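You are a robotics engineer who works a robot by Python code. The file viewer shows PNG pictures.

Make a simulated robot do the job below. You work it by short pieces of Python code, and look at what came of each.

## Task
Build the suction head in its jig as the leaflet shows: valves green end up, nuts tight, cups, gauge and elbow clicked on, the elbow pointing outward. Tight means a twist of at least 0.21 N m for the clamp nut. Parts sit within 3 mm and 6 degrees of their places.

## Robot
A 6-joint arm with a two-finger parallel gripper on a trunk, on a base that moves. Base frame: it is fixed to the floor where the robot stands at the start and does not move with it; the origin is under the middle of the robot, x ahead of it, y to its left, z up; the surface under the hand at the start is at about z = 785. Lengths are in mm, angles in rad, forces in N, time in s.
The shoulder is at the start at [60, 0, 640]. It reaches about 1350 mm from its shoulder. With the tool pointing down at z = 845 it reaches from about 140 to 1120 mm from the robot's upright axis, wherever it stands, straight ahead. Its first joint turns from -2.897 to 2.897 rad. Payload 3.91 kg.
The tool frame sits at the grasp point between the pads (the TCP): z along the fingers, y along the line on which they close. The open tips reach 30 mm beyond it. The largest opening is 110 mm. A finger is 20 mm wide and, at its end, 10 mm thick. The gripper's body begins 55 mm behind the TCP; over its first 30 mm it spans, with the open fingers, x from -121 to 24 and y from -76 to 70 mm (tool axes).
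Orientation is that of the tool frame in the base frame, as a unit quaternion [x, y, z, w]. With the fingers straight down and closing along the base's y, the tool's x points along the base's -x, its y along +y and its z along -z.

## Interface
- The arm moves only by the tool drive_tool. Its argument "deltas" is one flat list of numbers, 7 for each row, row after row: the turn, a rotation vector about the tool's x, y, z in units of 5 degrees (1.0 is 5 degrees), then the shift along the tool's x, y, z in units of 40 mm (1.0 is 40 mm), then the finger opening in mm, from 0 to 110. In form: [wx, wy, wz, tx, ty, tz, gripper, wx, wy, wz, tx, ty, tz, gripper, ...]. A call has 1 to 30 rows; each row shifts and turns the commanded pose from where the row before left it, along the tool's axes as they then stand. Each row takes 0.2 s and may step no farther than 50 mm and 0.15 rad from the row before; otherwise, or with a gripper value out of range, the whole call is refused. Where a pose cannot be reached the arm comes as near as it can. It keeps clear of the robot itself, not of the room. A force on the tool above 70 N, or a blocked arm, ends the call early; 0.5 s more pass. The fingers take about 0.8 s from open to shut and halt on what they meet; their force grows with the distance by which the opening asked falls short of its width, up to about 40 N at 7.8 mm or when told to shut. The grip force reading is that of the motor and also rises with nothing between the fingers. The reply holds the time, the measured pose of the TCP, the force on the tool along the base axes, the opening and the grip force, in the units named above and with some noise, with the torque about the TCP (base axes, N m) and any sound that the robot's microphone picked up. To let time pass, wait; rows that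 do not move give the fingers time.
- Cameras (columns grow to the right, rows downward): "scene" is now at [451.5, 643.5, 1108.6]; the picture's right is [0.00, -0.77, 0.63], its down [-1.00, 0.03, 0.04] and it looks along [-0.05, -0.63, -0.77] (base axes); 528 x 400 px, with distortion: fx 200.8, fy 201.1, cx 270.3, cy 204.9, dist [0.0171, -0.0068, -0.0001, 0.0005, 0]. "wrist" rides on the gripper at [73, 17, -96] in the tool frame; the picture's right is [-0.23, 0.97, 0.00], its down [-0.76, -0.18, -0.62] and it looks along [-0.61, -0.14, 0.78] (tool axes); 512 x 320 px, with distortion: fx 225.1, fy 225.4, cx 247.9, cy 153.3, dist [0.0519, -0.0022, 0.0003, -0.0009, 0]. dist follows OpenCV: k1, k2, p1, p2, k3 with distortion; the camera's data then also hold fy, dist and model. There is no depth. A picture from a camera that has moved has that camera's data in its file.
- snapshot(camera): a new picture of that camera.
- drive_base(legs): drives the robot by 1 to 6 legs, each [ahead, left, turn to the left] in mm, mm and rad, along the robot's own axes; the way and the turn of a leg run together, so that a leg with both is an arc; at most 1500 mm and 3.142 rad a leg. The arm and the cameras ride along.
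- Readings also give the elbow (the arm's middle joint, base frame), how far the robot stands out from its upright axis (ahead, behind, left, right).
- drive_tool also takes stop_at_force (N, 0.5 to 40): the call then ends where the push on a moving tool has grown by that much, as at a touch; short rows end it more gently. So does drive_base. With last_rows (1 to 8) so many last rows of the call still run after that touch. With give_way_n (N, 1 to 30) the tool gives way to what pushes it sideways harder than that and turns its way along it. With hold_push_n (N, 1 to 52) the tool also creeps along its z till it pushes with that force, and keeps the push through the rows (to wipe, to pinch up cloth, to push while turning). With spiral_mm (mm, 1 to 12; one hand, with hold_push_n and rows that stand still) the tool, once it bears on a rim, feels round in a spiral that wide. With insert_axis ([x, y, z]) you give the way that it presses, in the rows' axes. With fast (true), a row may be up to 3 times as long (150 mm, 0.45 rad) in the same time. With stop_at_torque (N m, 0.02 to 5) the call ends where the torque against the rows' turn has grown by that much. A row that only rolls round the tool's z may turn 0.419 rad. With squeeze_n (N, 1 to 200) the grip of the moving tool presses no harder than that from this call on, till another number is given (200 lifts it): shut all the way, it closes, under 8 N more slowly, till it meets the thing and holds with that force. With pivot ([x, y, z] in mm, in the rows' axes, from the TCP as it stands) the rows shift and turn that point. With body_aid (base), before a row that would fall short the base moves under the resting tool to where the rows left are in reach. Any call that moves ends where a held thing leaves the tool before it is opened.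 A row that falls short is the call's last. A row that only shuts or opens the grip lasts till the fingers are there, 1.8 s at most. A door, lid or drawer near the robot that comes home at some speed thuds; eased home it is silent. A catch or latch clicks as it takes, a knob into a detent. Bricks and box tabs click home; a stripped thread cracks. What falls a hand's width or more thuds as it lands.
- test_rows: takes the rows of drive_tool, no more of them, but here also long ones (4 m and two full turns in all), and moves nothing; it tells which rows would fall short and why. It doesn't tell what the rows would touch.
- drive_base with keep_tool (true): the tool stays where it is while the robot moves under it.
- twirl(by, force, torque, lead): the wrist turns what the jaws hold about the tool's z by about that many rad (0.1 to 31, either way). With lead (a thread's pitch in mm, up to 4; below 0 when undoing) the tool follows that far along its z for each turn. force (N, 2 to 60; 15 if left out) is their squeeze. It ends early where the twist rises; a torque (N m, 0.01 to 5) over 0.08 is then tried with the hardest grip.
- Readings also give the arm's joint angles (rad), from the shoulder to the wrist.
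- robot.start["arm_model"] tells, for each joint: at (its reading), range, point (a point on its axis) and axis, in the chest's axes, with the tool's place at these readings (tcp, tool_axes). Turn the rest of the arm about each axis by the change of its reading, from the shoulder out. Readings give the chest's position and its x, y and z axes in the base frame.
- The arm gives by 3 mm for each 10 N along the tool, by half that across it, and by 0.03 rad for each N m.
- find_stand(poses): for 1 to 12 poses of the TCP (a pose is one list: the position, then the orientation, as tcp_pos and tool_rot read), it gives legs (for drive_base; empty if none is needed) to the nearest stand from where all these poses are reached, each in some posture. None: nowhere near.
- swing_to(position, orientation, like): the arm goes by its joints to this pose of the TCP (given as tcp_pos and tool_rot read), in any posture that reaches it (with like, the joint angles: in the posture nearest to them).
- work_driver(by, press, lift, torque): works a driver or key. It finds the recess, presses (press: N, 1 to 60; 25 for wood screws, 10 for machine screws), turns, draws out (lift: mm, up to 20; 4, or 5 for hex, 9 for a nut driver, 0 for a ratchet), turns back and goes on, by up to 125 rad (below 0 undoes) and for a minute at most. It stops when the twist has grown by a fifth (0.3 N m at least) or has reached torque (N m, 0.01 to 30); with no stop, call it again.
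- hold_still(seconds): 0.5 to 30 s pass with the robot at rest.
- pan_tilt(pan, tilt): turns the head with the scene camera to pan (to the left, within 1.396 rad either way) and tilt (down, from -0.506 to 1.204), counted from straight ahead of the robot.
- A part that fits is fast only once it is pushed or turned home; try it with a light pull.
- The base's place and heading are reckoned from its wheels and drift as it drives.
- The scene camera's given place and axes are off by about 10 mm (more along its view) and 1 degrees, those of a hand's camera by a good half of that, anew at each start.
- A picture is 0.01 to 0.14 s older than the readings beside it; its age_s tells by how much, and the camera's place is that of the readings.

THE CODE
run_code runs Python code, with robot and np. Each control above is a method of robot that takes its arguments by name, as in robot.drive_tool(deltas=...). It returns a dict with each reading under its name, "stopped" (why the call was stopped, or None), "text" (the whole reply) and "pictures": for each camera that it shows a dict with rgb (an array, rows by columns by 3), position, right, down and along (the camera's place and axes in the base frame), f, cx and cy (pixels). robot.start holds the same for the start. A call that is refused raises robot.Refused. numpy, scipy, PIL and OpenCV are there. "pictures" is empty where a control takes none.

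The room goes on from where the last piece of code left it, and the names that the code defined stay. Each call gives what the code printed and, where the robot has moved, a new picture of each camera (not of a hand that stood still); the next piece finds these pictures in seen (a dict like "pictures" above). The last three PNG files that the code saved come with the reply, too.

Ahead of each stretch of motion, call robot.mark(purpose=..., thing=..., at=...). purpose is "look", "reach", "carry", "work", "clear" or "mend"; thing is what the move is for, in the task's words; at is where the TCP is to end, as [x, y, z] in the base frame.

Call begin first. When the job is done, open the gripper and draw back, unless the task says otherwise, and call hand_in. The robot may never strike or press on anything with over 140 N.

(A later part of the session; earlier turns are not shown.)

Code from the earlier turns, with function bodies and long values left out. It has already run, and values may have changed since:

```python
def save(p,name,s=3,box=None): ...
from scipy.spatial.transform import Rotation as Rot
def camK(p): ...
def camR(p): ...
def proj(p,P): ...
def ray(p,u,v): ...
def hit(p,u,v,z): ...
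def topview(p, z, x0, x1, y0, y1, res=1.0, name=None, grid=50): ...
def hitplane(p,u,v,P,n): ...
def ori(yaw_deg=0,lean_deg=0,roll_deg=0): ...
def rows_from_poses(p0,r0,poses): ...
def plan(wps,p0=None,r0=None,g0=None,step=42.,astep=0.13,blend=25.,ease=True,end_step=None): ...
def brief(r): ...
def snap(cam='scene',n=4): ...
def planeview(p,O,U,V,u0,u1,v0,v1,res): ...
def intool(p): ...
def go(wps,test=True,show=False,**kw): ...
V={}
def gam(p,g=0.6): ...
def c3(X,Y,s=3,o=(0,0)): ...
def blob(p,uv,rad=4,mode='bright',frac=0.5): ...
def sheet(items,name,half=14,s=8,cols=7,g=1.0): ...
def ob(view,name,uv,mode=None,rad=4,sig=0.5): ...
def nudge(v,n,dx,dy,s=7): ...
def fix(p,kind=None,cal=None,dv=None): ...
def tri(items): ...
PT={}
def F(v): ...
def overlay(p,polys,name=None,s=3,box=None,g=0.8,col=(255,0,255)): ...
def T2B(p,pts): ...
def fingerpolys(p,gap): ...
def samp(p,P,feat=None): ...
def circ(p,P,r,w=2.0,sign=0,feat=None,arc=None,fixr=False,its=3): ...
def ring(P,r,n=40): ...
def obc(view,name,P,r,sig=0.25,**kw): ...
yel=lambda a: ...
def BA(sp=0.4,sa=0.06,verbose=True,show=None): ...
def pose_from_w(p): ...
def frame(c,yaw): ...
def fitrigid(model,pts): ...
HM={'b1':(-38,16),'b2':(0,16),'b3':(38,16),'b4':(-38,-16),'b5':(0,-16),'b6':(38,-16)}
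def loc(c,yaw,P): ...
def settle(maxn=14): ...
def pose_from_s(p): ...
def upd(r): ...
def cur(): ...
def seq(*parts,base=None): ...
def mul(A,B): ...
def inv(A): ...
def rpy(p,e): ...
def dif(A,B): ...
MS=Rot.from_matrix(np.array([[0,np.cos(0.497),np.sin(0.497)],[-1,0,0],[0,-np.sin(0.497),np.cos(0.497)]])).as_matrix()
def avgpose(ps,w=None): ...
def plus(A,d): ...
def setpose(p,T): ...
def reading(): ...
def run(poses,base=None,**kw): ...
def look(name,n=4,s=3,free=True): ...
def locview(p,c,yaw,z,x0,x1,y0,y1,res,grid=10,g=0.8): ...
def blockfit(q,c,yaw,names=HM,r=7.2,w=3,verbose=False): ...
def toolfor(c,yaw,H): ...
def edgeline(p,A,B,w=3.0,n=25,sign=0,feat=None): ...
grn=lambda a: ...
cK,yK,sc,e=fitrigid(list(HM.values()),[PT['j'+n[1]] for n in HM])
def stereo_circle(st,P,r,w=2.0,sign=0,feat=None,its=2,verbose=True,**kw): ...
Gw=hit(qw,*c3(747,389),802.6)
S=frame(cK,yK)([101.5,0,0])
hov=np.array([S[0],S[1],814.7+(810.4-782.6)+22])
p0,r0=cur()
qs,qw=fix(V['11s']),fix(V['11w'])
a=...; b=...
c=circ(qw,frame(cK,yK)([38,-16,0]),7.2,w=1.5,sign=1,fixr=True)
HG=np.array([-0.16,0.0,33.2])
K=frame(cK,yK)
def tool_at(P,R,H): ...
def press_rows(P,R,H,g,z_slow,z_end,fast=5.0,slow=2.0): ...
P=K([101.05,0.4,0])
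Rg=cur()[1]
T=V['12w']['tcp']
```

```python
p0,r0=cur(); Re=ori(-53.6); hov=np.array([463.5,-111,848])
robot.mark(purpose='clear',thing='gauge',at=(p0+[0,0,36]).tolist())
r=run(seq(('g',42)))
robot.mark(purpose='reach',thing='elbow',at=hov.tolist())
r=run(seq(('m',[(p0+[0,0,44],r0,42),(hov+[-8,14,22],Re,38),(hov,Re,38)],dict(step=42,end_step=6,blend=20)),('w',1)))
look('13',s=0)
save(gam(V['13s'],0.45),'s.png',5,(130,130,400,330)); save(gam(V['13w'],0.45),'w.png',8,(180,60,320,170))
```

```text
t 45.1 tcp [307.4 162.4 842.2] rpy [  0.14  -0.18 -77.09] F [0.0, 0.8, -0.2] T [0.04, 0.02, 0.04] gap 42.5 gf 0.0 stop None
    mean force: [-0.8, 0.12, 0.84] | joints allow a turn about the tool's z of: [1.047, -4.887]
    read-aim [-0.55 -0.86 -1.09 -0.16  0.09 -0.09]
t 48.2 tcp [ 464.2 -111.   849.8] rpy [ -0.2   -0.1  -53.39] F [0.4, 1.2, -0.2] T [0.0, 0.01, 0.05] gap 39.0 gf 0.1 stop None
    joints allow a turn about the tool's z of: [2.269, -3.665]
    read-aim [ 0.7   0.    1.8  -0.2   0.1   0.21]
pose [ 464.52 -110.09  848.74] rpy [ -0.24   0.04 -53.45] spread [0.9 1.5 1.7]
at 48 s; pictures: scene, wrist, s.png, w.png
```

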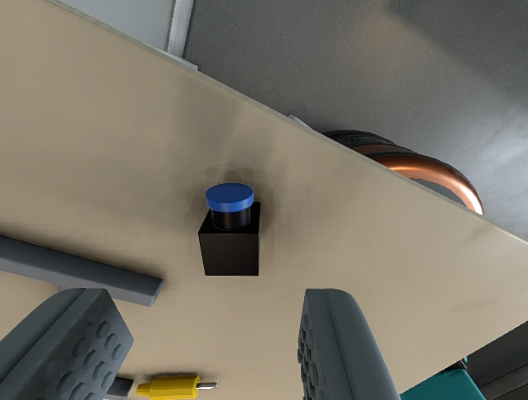

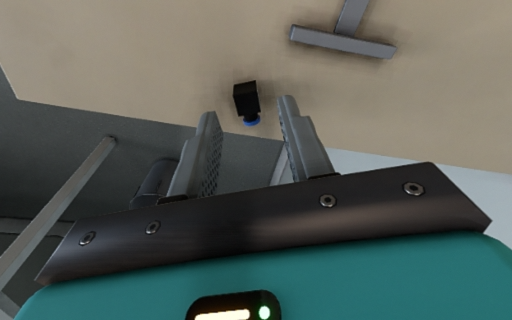

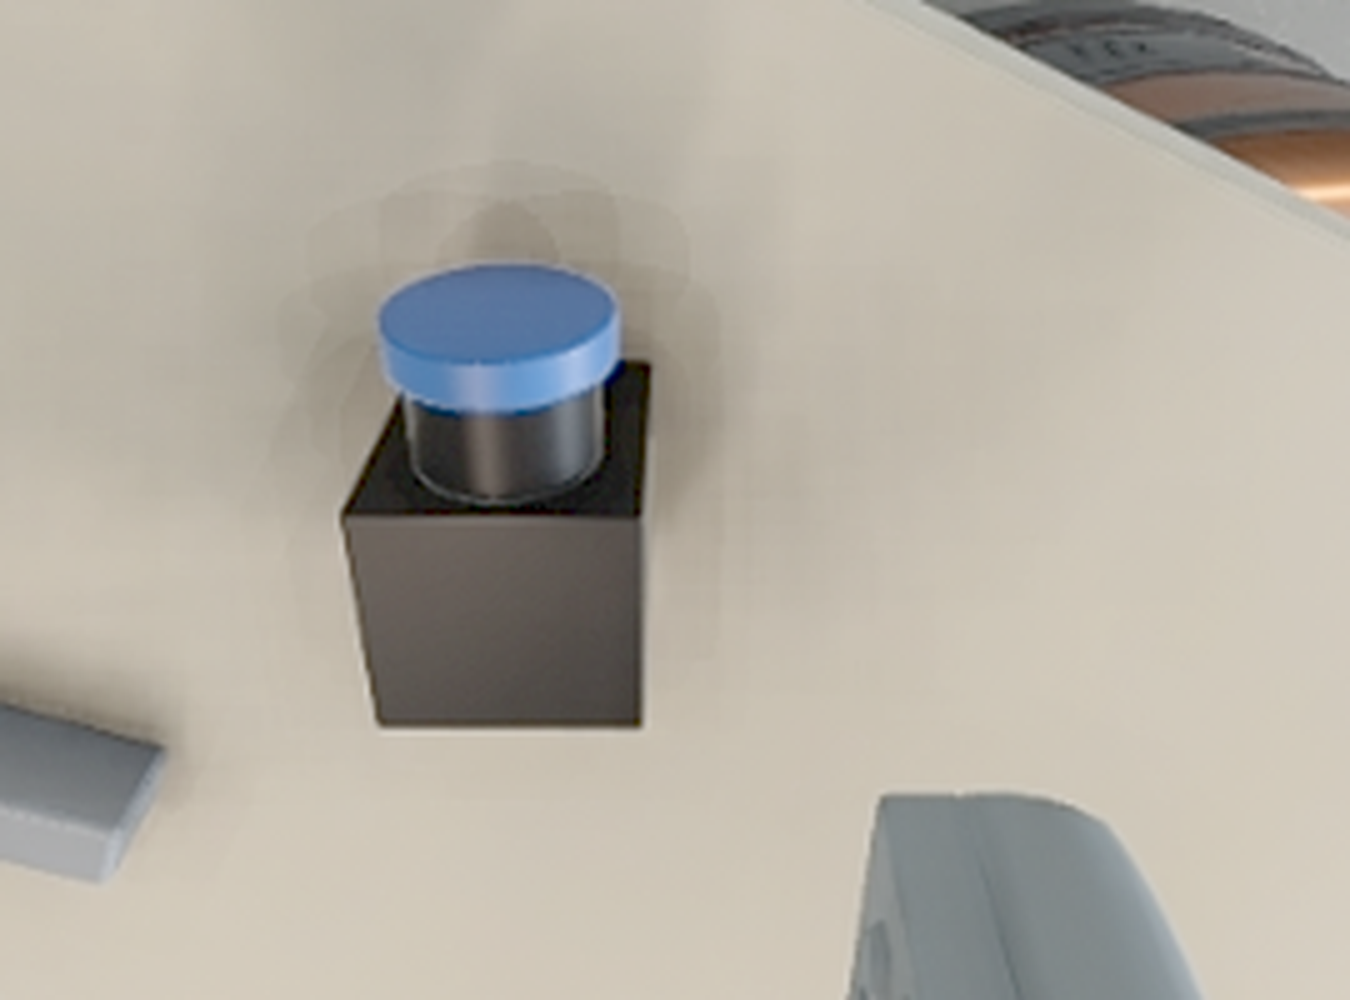

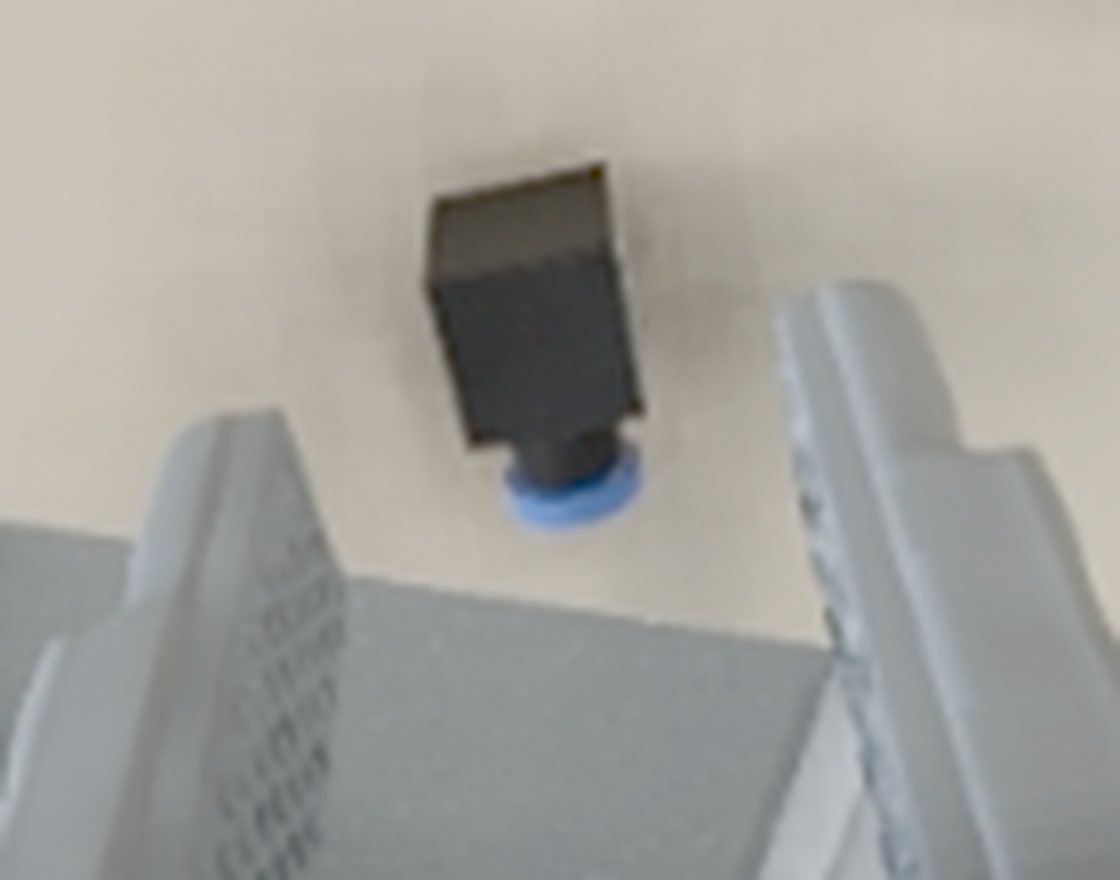

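```python
qs,qw=fix(V['13s']),fix(V['13w']); T=V['13w']['tcp']
cs=lambda x,y:c3(x,y,5,(130,130)); cw=lambda x,y:c3(x,y,8,(180,60))
E=np.array([tri([(qs,cs(*a)),(qw,cw(*b))]) for a,b in (((342,514),(646,413)),((642,517),(467,451)),((643,728),(425,288)),((378,726),(614,245)))])
print(E.round(2)); zt=E[:,2].mean()
E2=np.array([hit(qs,*cs(*a),zt) for a in ((342,514),(642,517),(643,728),(378,726))]); print(E2.round(2),[np.linalg.norm(E2[i]-E2[i-1]).round(2) for i in range(4)])
cE,yE,sc,e=fitrigid([(9,9),(9,-9),(-9,-9),(-9,9)],E2); print(cE,yE,sc,e)
for z in (781,782,783): print(z,loc(cE,yE,hit(qs,*cs(652,363),z)).round(1),loc(cE,yE,hit(qw,*cw(433,200),z)).round(1),loc(cE,yE,hit(qw,*cw(606,161),z)).round(1))
```

```text
[[ 475.82 -112.54  801.67]
 [ 461.7  -123.03  801.8 ]
 [ 451.75 -109.11  802.17]
 [ 465.78  -98.62  801.99]]
[[ 475.79 -112.77  801.91]
 [ 461.63 -123.15  801.91]
 [ 451.25 -109.    801.91]
 [ 465.58  -98.61  801.91]] [np.float64(17.46), np.float64(17.56), np.float64(17.55), np.float64(17.7)]
[ 463.56111236 -110.8821759   801.90749967] -53.9422729602106 0.9759363450447786 0.34861477711140765
781 [  8.   -8.8 -20.9] [ -7.8  -8.3 -20.9] [ -7.9   9.1 -20.9]
782 [  8.5  -8.8 -19.9] [ -8.2  -8.2 -19.9] [ -8.3   9.2 -19.9]
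783 [  9.   -8.8 -18.9] [ -8.6  -8.1 -18.9] [ -8.7   9.2 -18.9]
at 48 s; pictures: none, as the robot has not moved
```

```python
Re=ori(yE); tgt=np.array([cE[0],cE[1],814.5])
robot.mark(purpose='reach',thing='elbow',at=tgt.tolist())
r=run(seq(('m',[(tgt,Re,30)],dict(step=14,end_step=4)),('g',18),('g',6)))
look('14',s=0)
save(gam(V['14s'],0.45),'s.png',6,(110,220,330,400)); save(gam(V['14w'],0.45),'w.png',10,(200,80,300,170))
```

```text
t 50.3 tcp [ 463.9 -110.9  815.1] rpy [  0.15   0.21 -54.  ] F [-0.4, -0.7, 0.1] T [0.0, -0.01, 0.01] gap 17.3 gf 39.9 stop None
    mean force: [-0.03, -0.22, -0.35] | joints allow a turn about the tool's z of: [2.269, -3.665]
    read-aim [ 0.34 -0.02  0.6   0.26 -0.   -0.06]
pose [ 463.6  -110.51  814.79] rpy [  0.06   0.15 -53.98] spread [0.5 1.  1.3] meas-cmd [-0.95  0.35  0.38  0.47  0.04 -0.18]
at 50 s; pictures: scene, wrist, s.png, w.png
```

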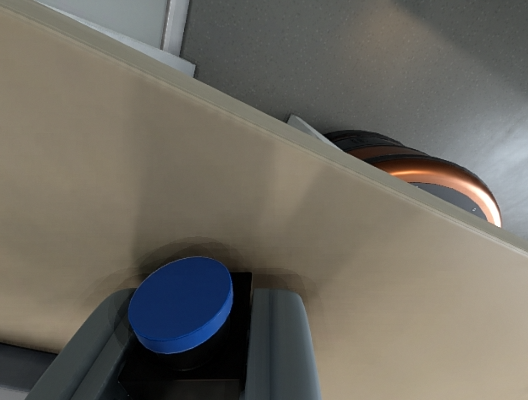

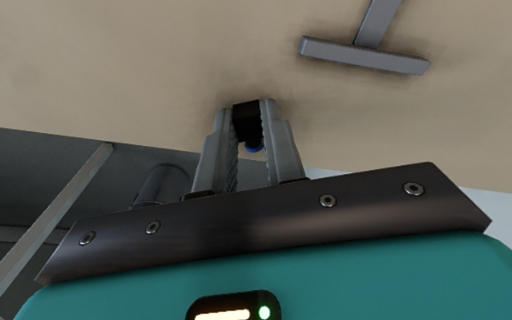

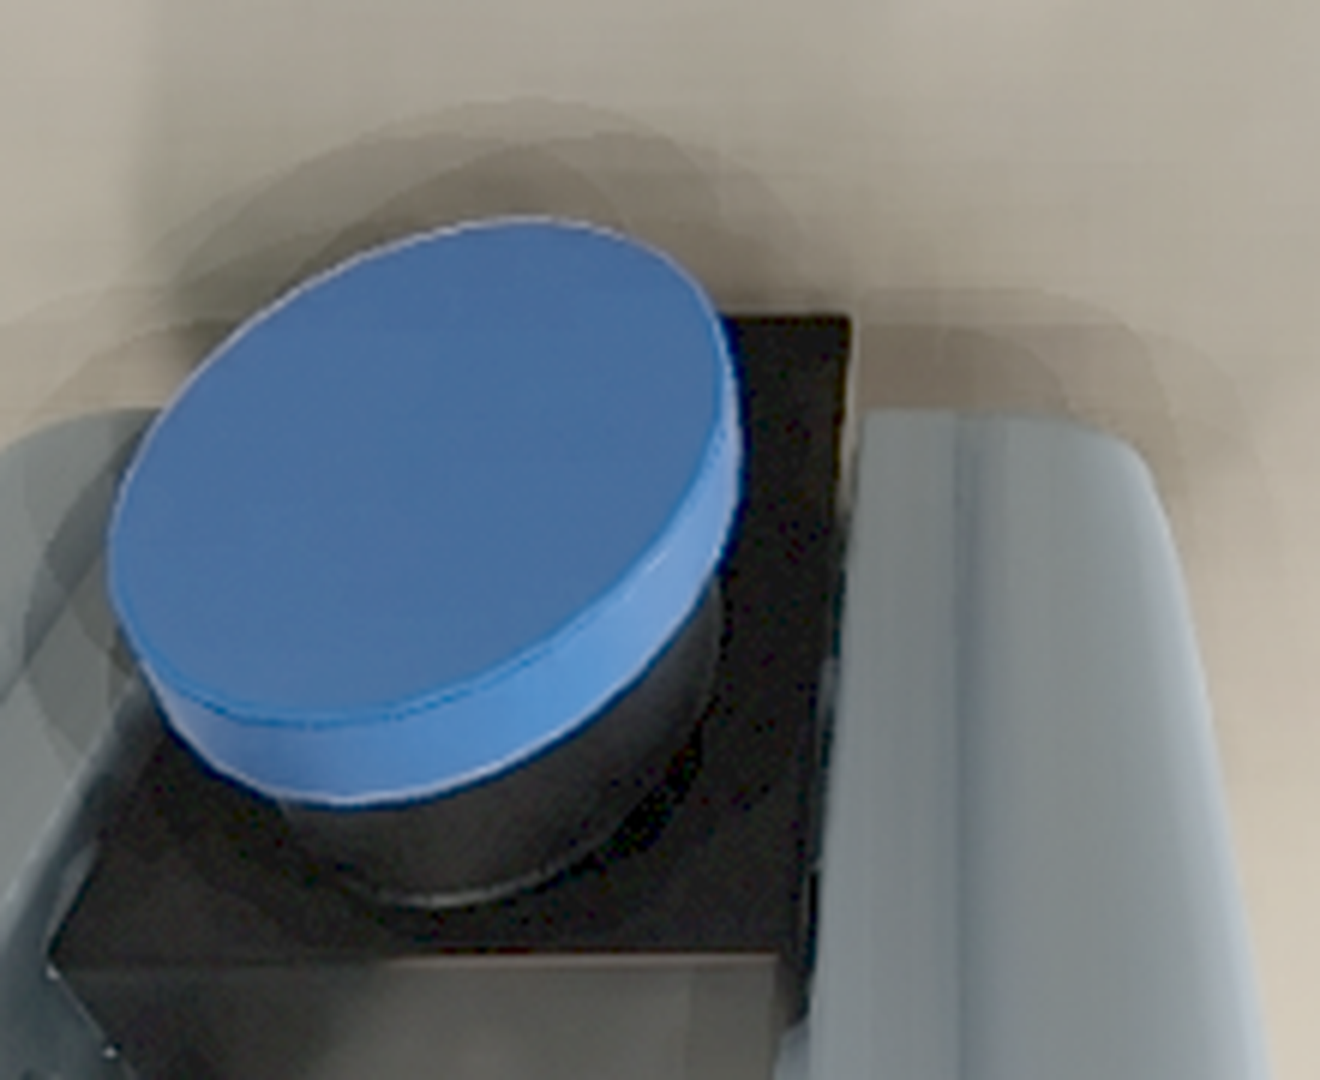

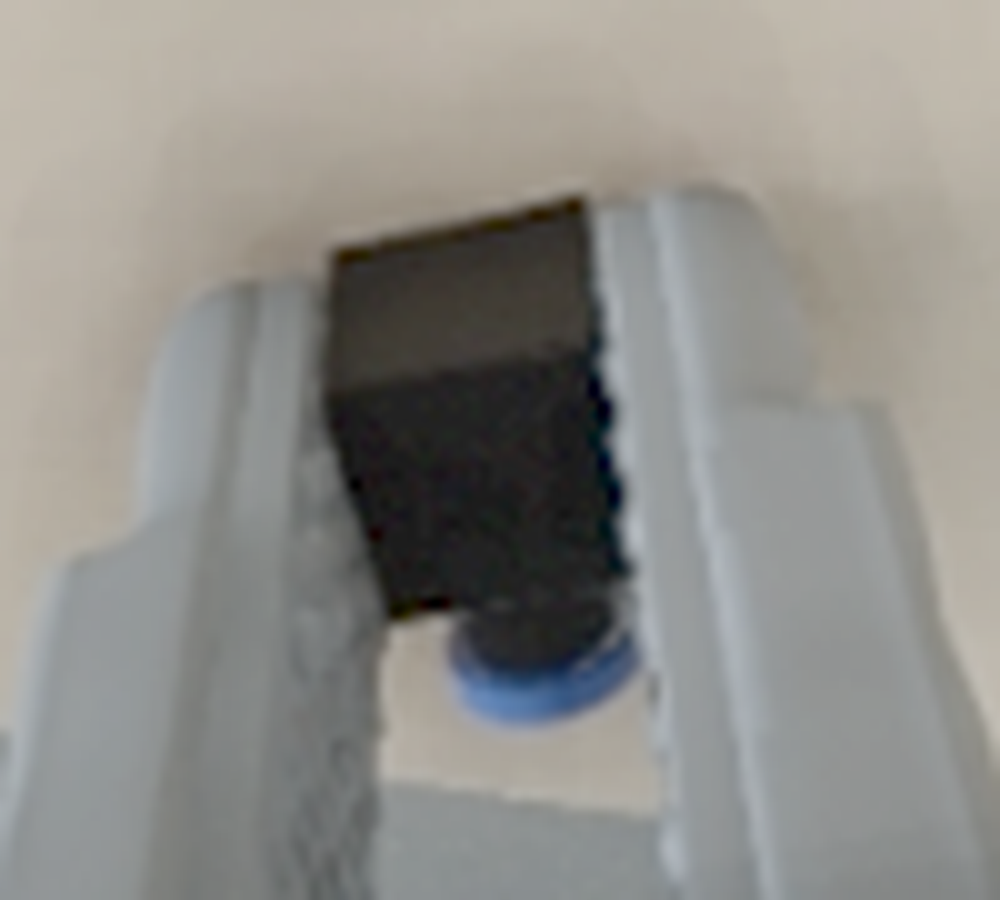

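```python
qs,qw=fix(V['14s']),fix(V['14w']); T=V['14w']['tcp']
cs=lambda x,y:c3(x,y,6,(110,220)); cw=lambda x,y:c3(x,y,10,(200,80))
def B2T(T,P): return T[1].inv().apply(np.array(P)-T[0])
a=tri([(qs,cs(778,958)),(qw,cw(386,620))]); b=tri([(qs,cs(48,960)),(qw,cw(630,580))]); print(B2T(T,a),B2T(T,b))
zb=(a[2]+b[2])/2-19.8
print('bottom s',B2T(T,hit(qs,*cs(853,315),zb)),'bottom w',B2T(T,hit(qw,*cw(331,252),zb)),B2T(T,hit(qw,*cw(587,197),zb)))
print('top w',B2T(T,hit(qw,*cw(325,400),zb+19.8)),B2T(T,hit(qw,*cw(598,348),zb+19.8)))
# black stub from the earlier close view
q=F('2s'); cBB,yBB,_,_=fitrigid(list(HM.values()),[PT[n] for n in HM])
c=circ(q,frame(cBB,yBB)([-102,0,0]),4,w=1.5,arc=(-170,-60),sign=1,fixr=True); print('black stub',loc(cBB,yBB,c[0]),c[1:])
S=K([-101.7,0,0]); Re=ori(yK+180); hov=np.array([S[0],S[1],810.4+32.5+27]); p0,r0=cur()
ps=seq(('m',[(p0+[0,0,60],ori(yE+10),6),((365,140,897),ori(25),6),(hov+[0,0,22],ori(yK+175),6),(hov,Re,6)],dict(step=44,astep=0.14,end_step=7,blend=25)),('w',1))
print(len(ps),robot.test_rows(deltas=rows_from_poses(*cur(),ps))['text'])
robot.mark(purpose='carry',thing='elbow',at=hov.tolist())
r=run(ps); print(r['stands out'])
look('15')
```

```text
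[-8.08006795 -8.65269447 12.48820878] [-8.86581717  7.81009351 12.30134808]
bottom s [-8.56439302 -9.07784177 32.18508987] bottom w [ 8.34830526 -8.62229365 32.22898893] [ 8.30077524  8.84130228 32.24809486]
top w [ 8.62763385 -8.19121461 12.43010312] [ 8.30322505  8.46678632 12.44761161]
black stub [-102.71582405    0.67942338    0.        ] (4, 0.04036876513187204)
25 every row is in reach
t 55.5 tcp [262.2 360.3 869. ] rpy [ -0.18  -0.14 102.82] F [-0.2, -0.5, -0.8] T [0.0, 0.01, 0.01] gap 17.3 gf 40.2 stop None
    joints allow a turn about the tool's z of: [3.665, -2.269]
    read-aim [-0.03 -0.44 -0.9   0.18 -0.14 -0.16]
[327.0, 305.0, 477.0, 305.0]
pose [262.21 360.43 867.82] rpy [ -0.12  -0.02 102.94] spread [1.5 0.6 0.9] meas-cmd [ 1.01  0.06  2.11  0.49 -0.14 -0.23]
at 56 s; pictures: scene, wrist, s.png, w.png
```

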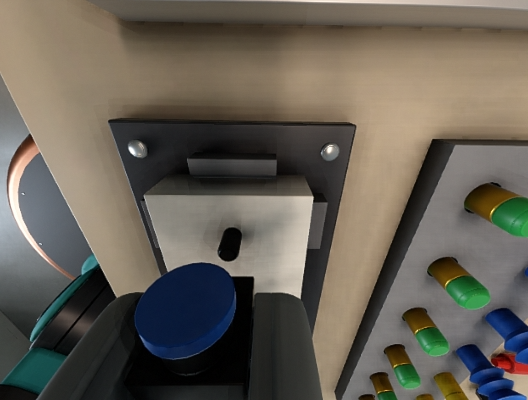

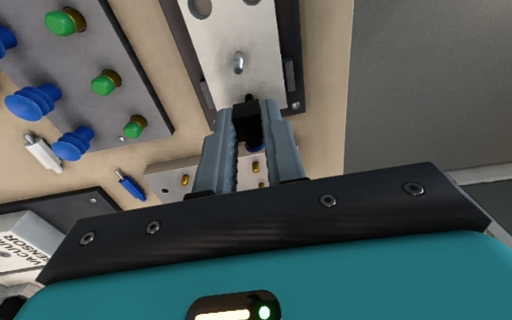

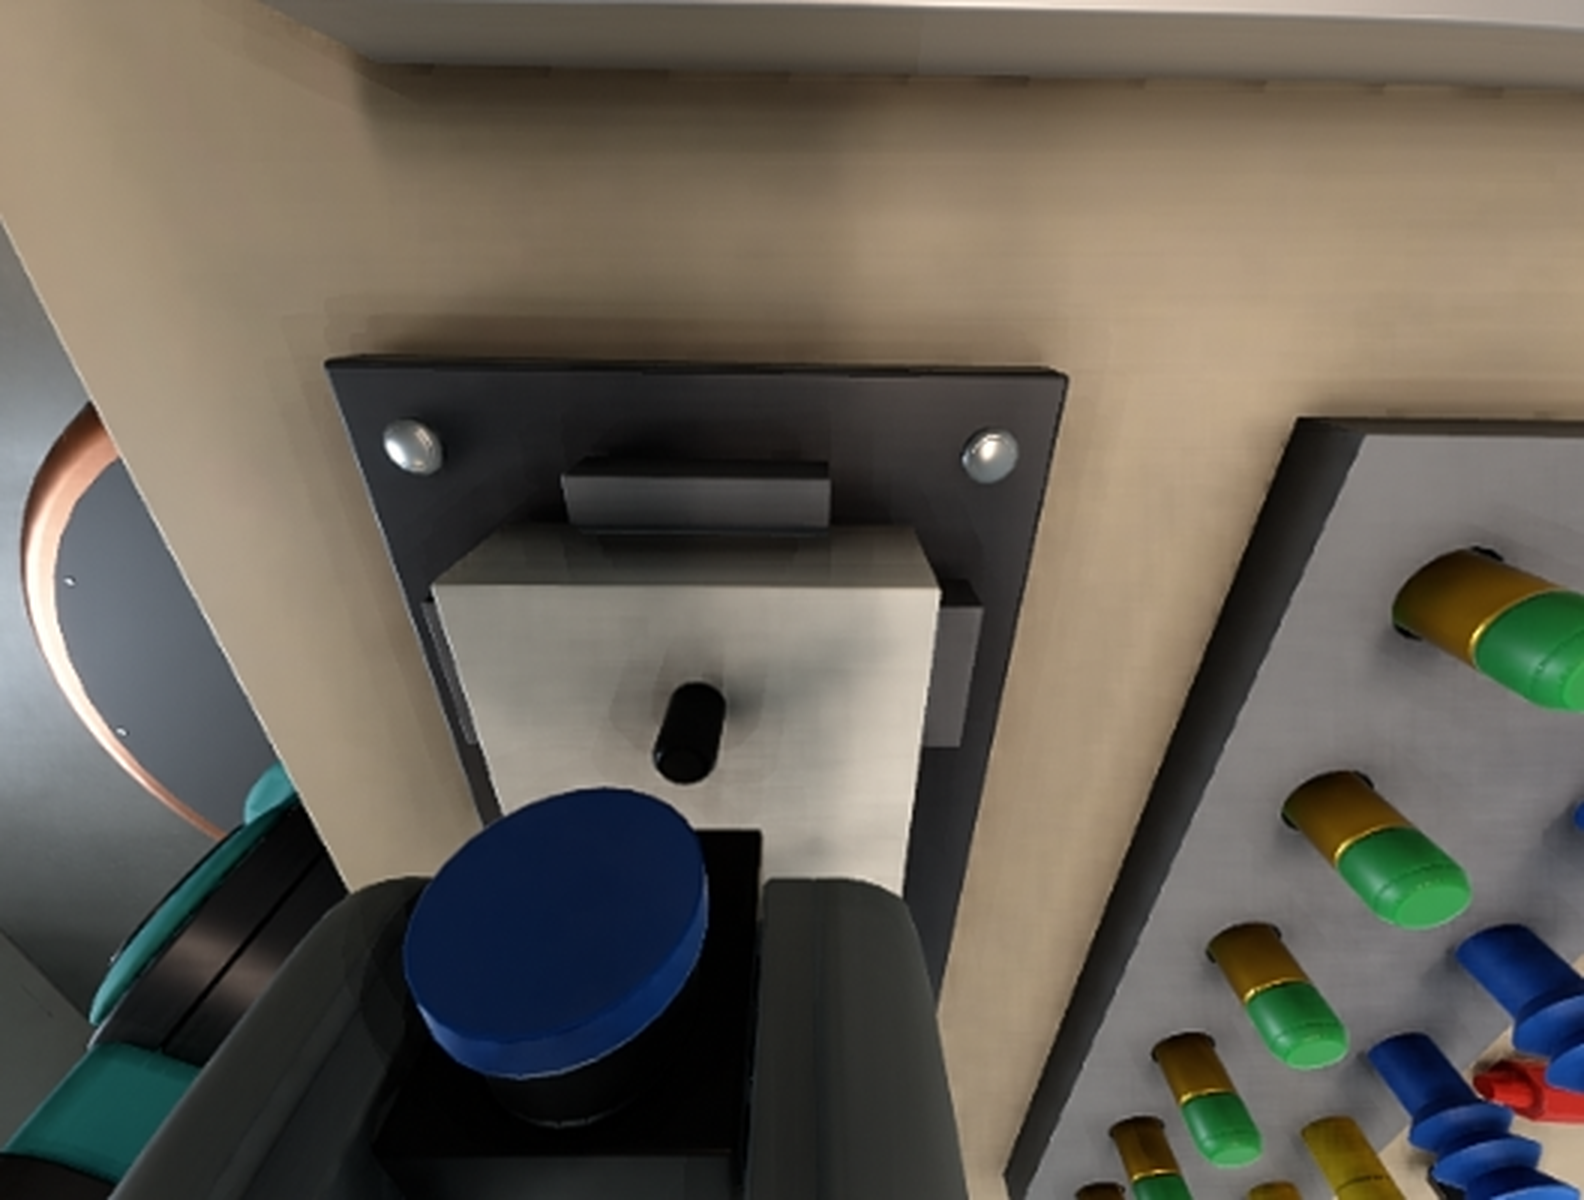

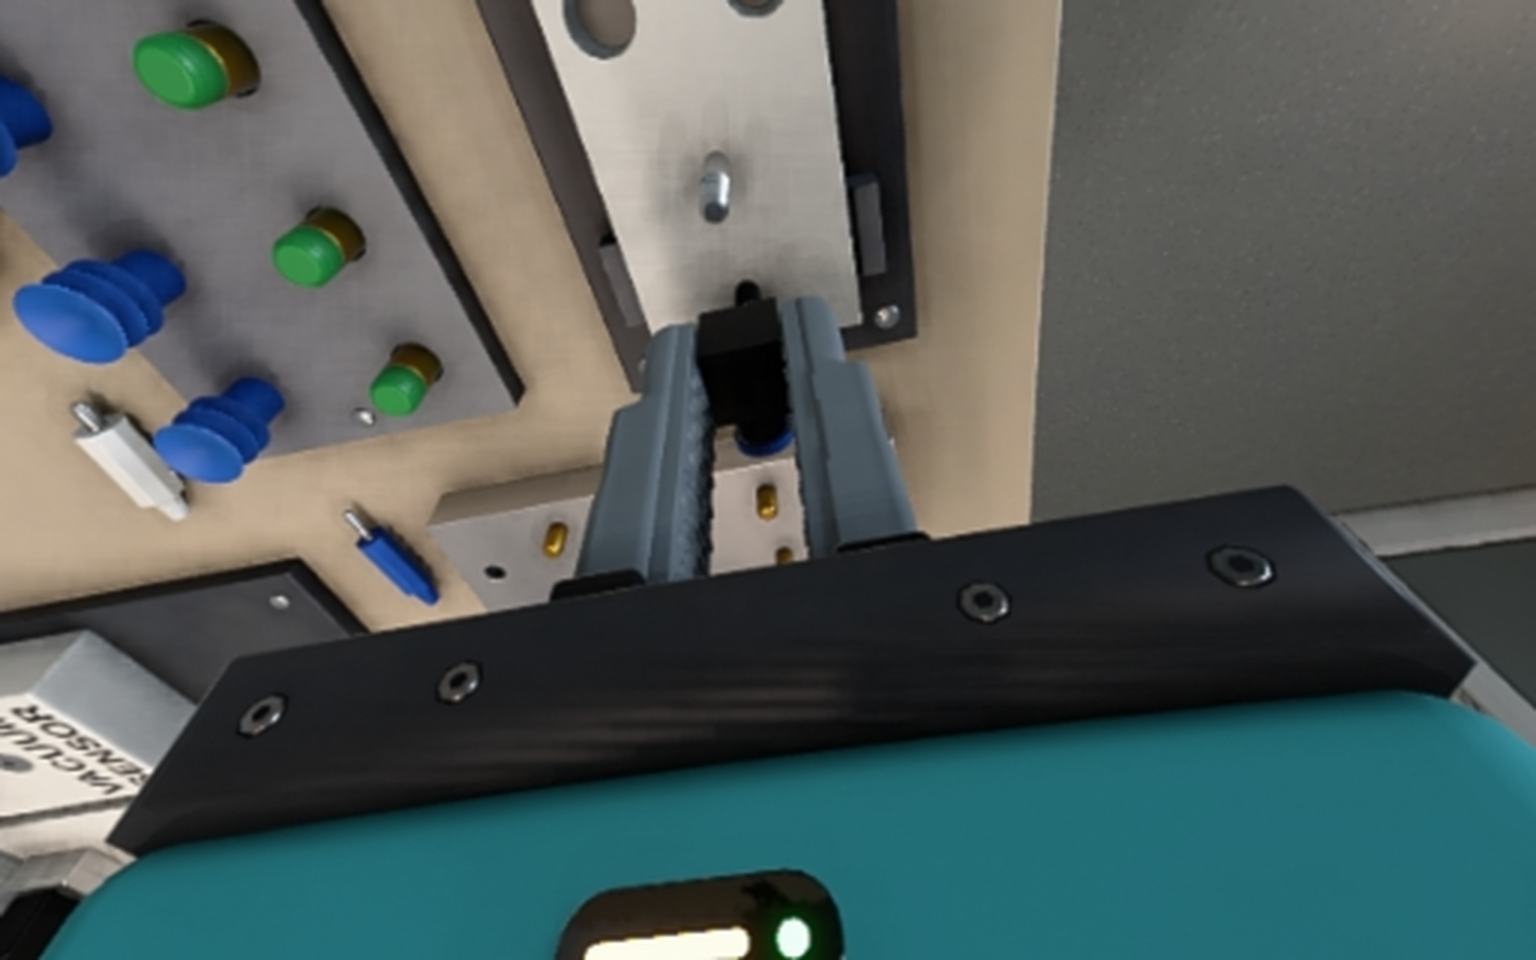

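```python
print(r['text'])
for v in ('12','13','14','15'):
    a=V[v+'s']; b=V[v+'w']; ra=dict(a);ra.update(a['raw']); rb=dict(b); rb.update(b['raw'])
    Tw=pose_from_w(rb); ra['tcp']=Tw; t,M=intool(ra); print(v,t.round(2),Rot.from_matrix(MS.T@M).as_rotvec(degrees=True).round(2))
a=np.hstack([gam(V['14s'],0.5)[240:400,110:340],gam(V['15s'],0.4)[240:400,110:340]]); save(a,'a.png',3.4)
a=np.hstack([gam(V['14w'],0.5)[80:200,180:320],gam(V['15w'],0.4)[80:200,180:320]]); save(a,'b.png',5.5)
```

```text
time_s: 55.5
tcp_pos: [262.2, 360.3, 869.0]
tool_rot: [0.782, -0.624, 0.0, -0.002]
force: [-0.2, -0.5, -0.8]
torque: [0.0, 0.01, 0.01]
finger_gap: 17.3
finger_force: 40.2
joint angles: [-1.063, -0.276, 0.0, 2.203, -0.002, 1.21, -0.733]
elbow: [3.6, -103.1, 1224.0]
joints allow a turn about the tool's z of: [3.665, -2.269]
robot x, y, heading: [0.9, -0.3, -0.001]
stands out: [327.0, 305.0, 477.0, 305.0]
chest position: [60.0, 1.9, 638.8]
chest axes: [[1.0, 0.0, -0.0013], [0.0, 1.0, -0.0006], [0.0013, 0.0006, 1.0]]
head pan, tilt: [0.0, 0.497]
12 [-56.51   0.25 -24.89] [0.11 0.09 0.1 ]
13 [-56.42  -0.68 -26.8 ] [0.12 0.01 0.07]
14 [-57.17  -0.23 -25.17] [0.03 0.05 0.04]
15 [-57.94   0.71 -26.55] [0.03 0.03 0.07]
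at 56 s; pictures: a.png, b.png
```

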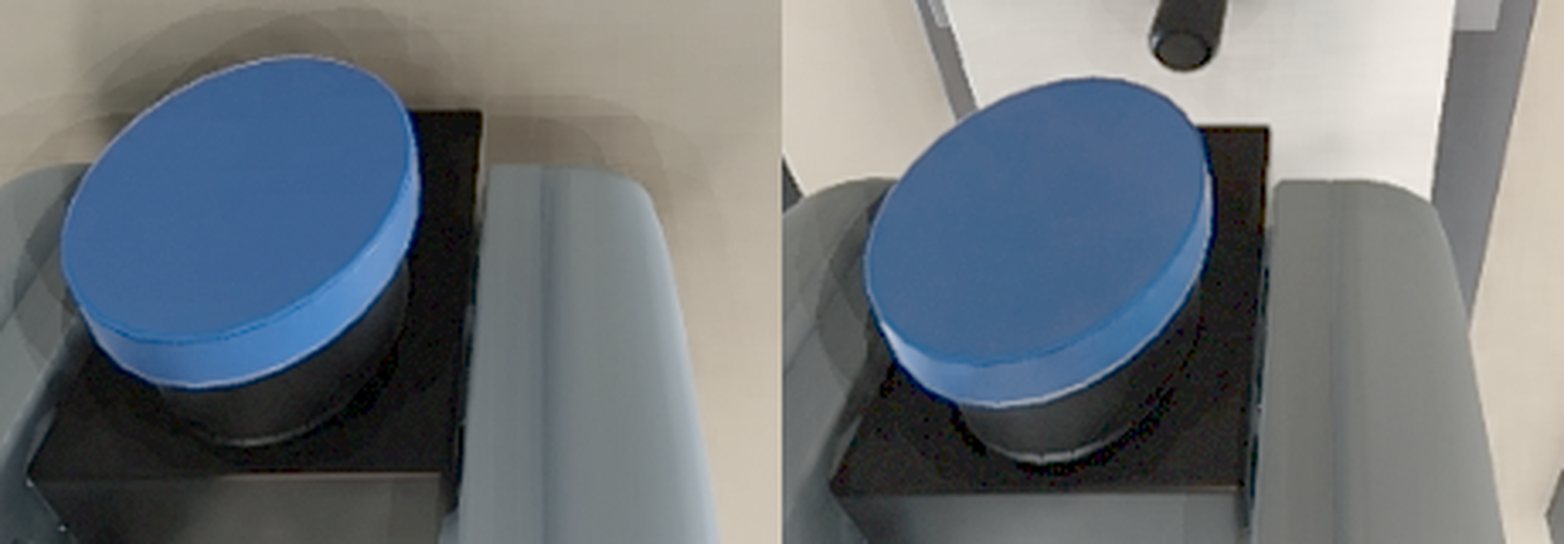

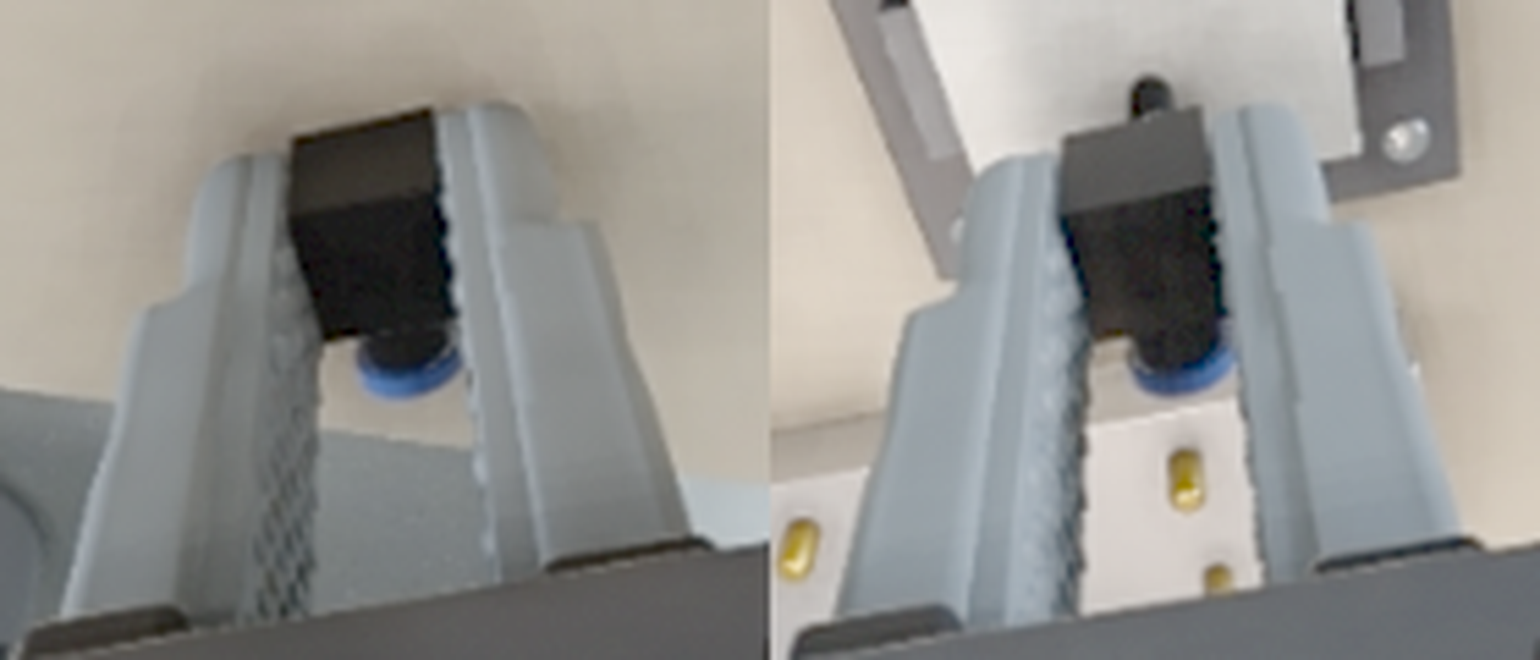

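```python
qw=fix(V['15w']); T=V['15w']['tcp']; qs=fix(V['15s'])
# what the wrist camera says about the tool's pose over the jig
W=[('D',(888,316)),('F',(364,416)),('PS',(280,602)),('h1',(495,572)),('v1',(394,396)),('v2',(301,259)),('v3',(164,68))]
for n,uv in W: print('w',n,(proj(qw,PT[n])[0]-c3(*uv)).round(1))
Sx=[('D',(412,446)),('C',(990,455)),('v2',(1431,903)),('v3',(1314,1052)),('v4',(1235,1152))]
for n,uv in Sx: print('s',n,(proj(qs,PT[n])[0]-c3(*uv)).round(1))
for y,uv in ((-28,(433,585)),(28,(940,587))): print('s corner',(proj(qs,K([-117.8,y,0]))[0]-c3(*uv)).round(1))
save(gam(V['15s'],0.4),'a.png',6,(110,220,330,400))
```

```text
w D [-1.1  1.4]
w F [-0.9  1.4]
w PS [-0.4  0.8]
w h1 [-0.3  1. ]
w v1 [-1.3  1.7]
w v2 [-1.6  2.4]
w v3 [0.7 4.8]
s D [-1.9 -5.7]
s C [ 1. -6.]
s v2 [-0.6 -4.7]
s v3 [ 0.7 -5.3]
s v4 [ 0.8 -3.5]
s corner [-4.3 -1.9]
s corner [ 1.6 -0.5]
at 56 s; pictures: a.png
```

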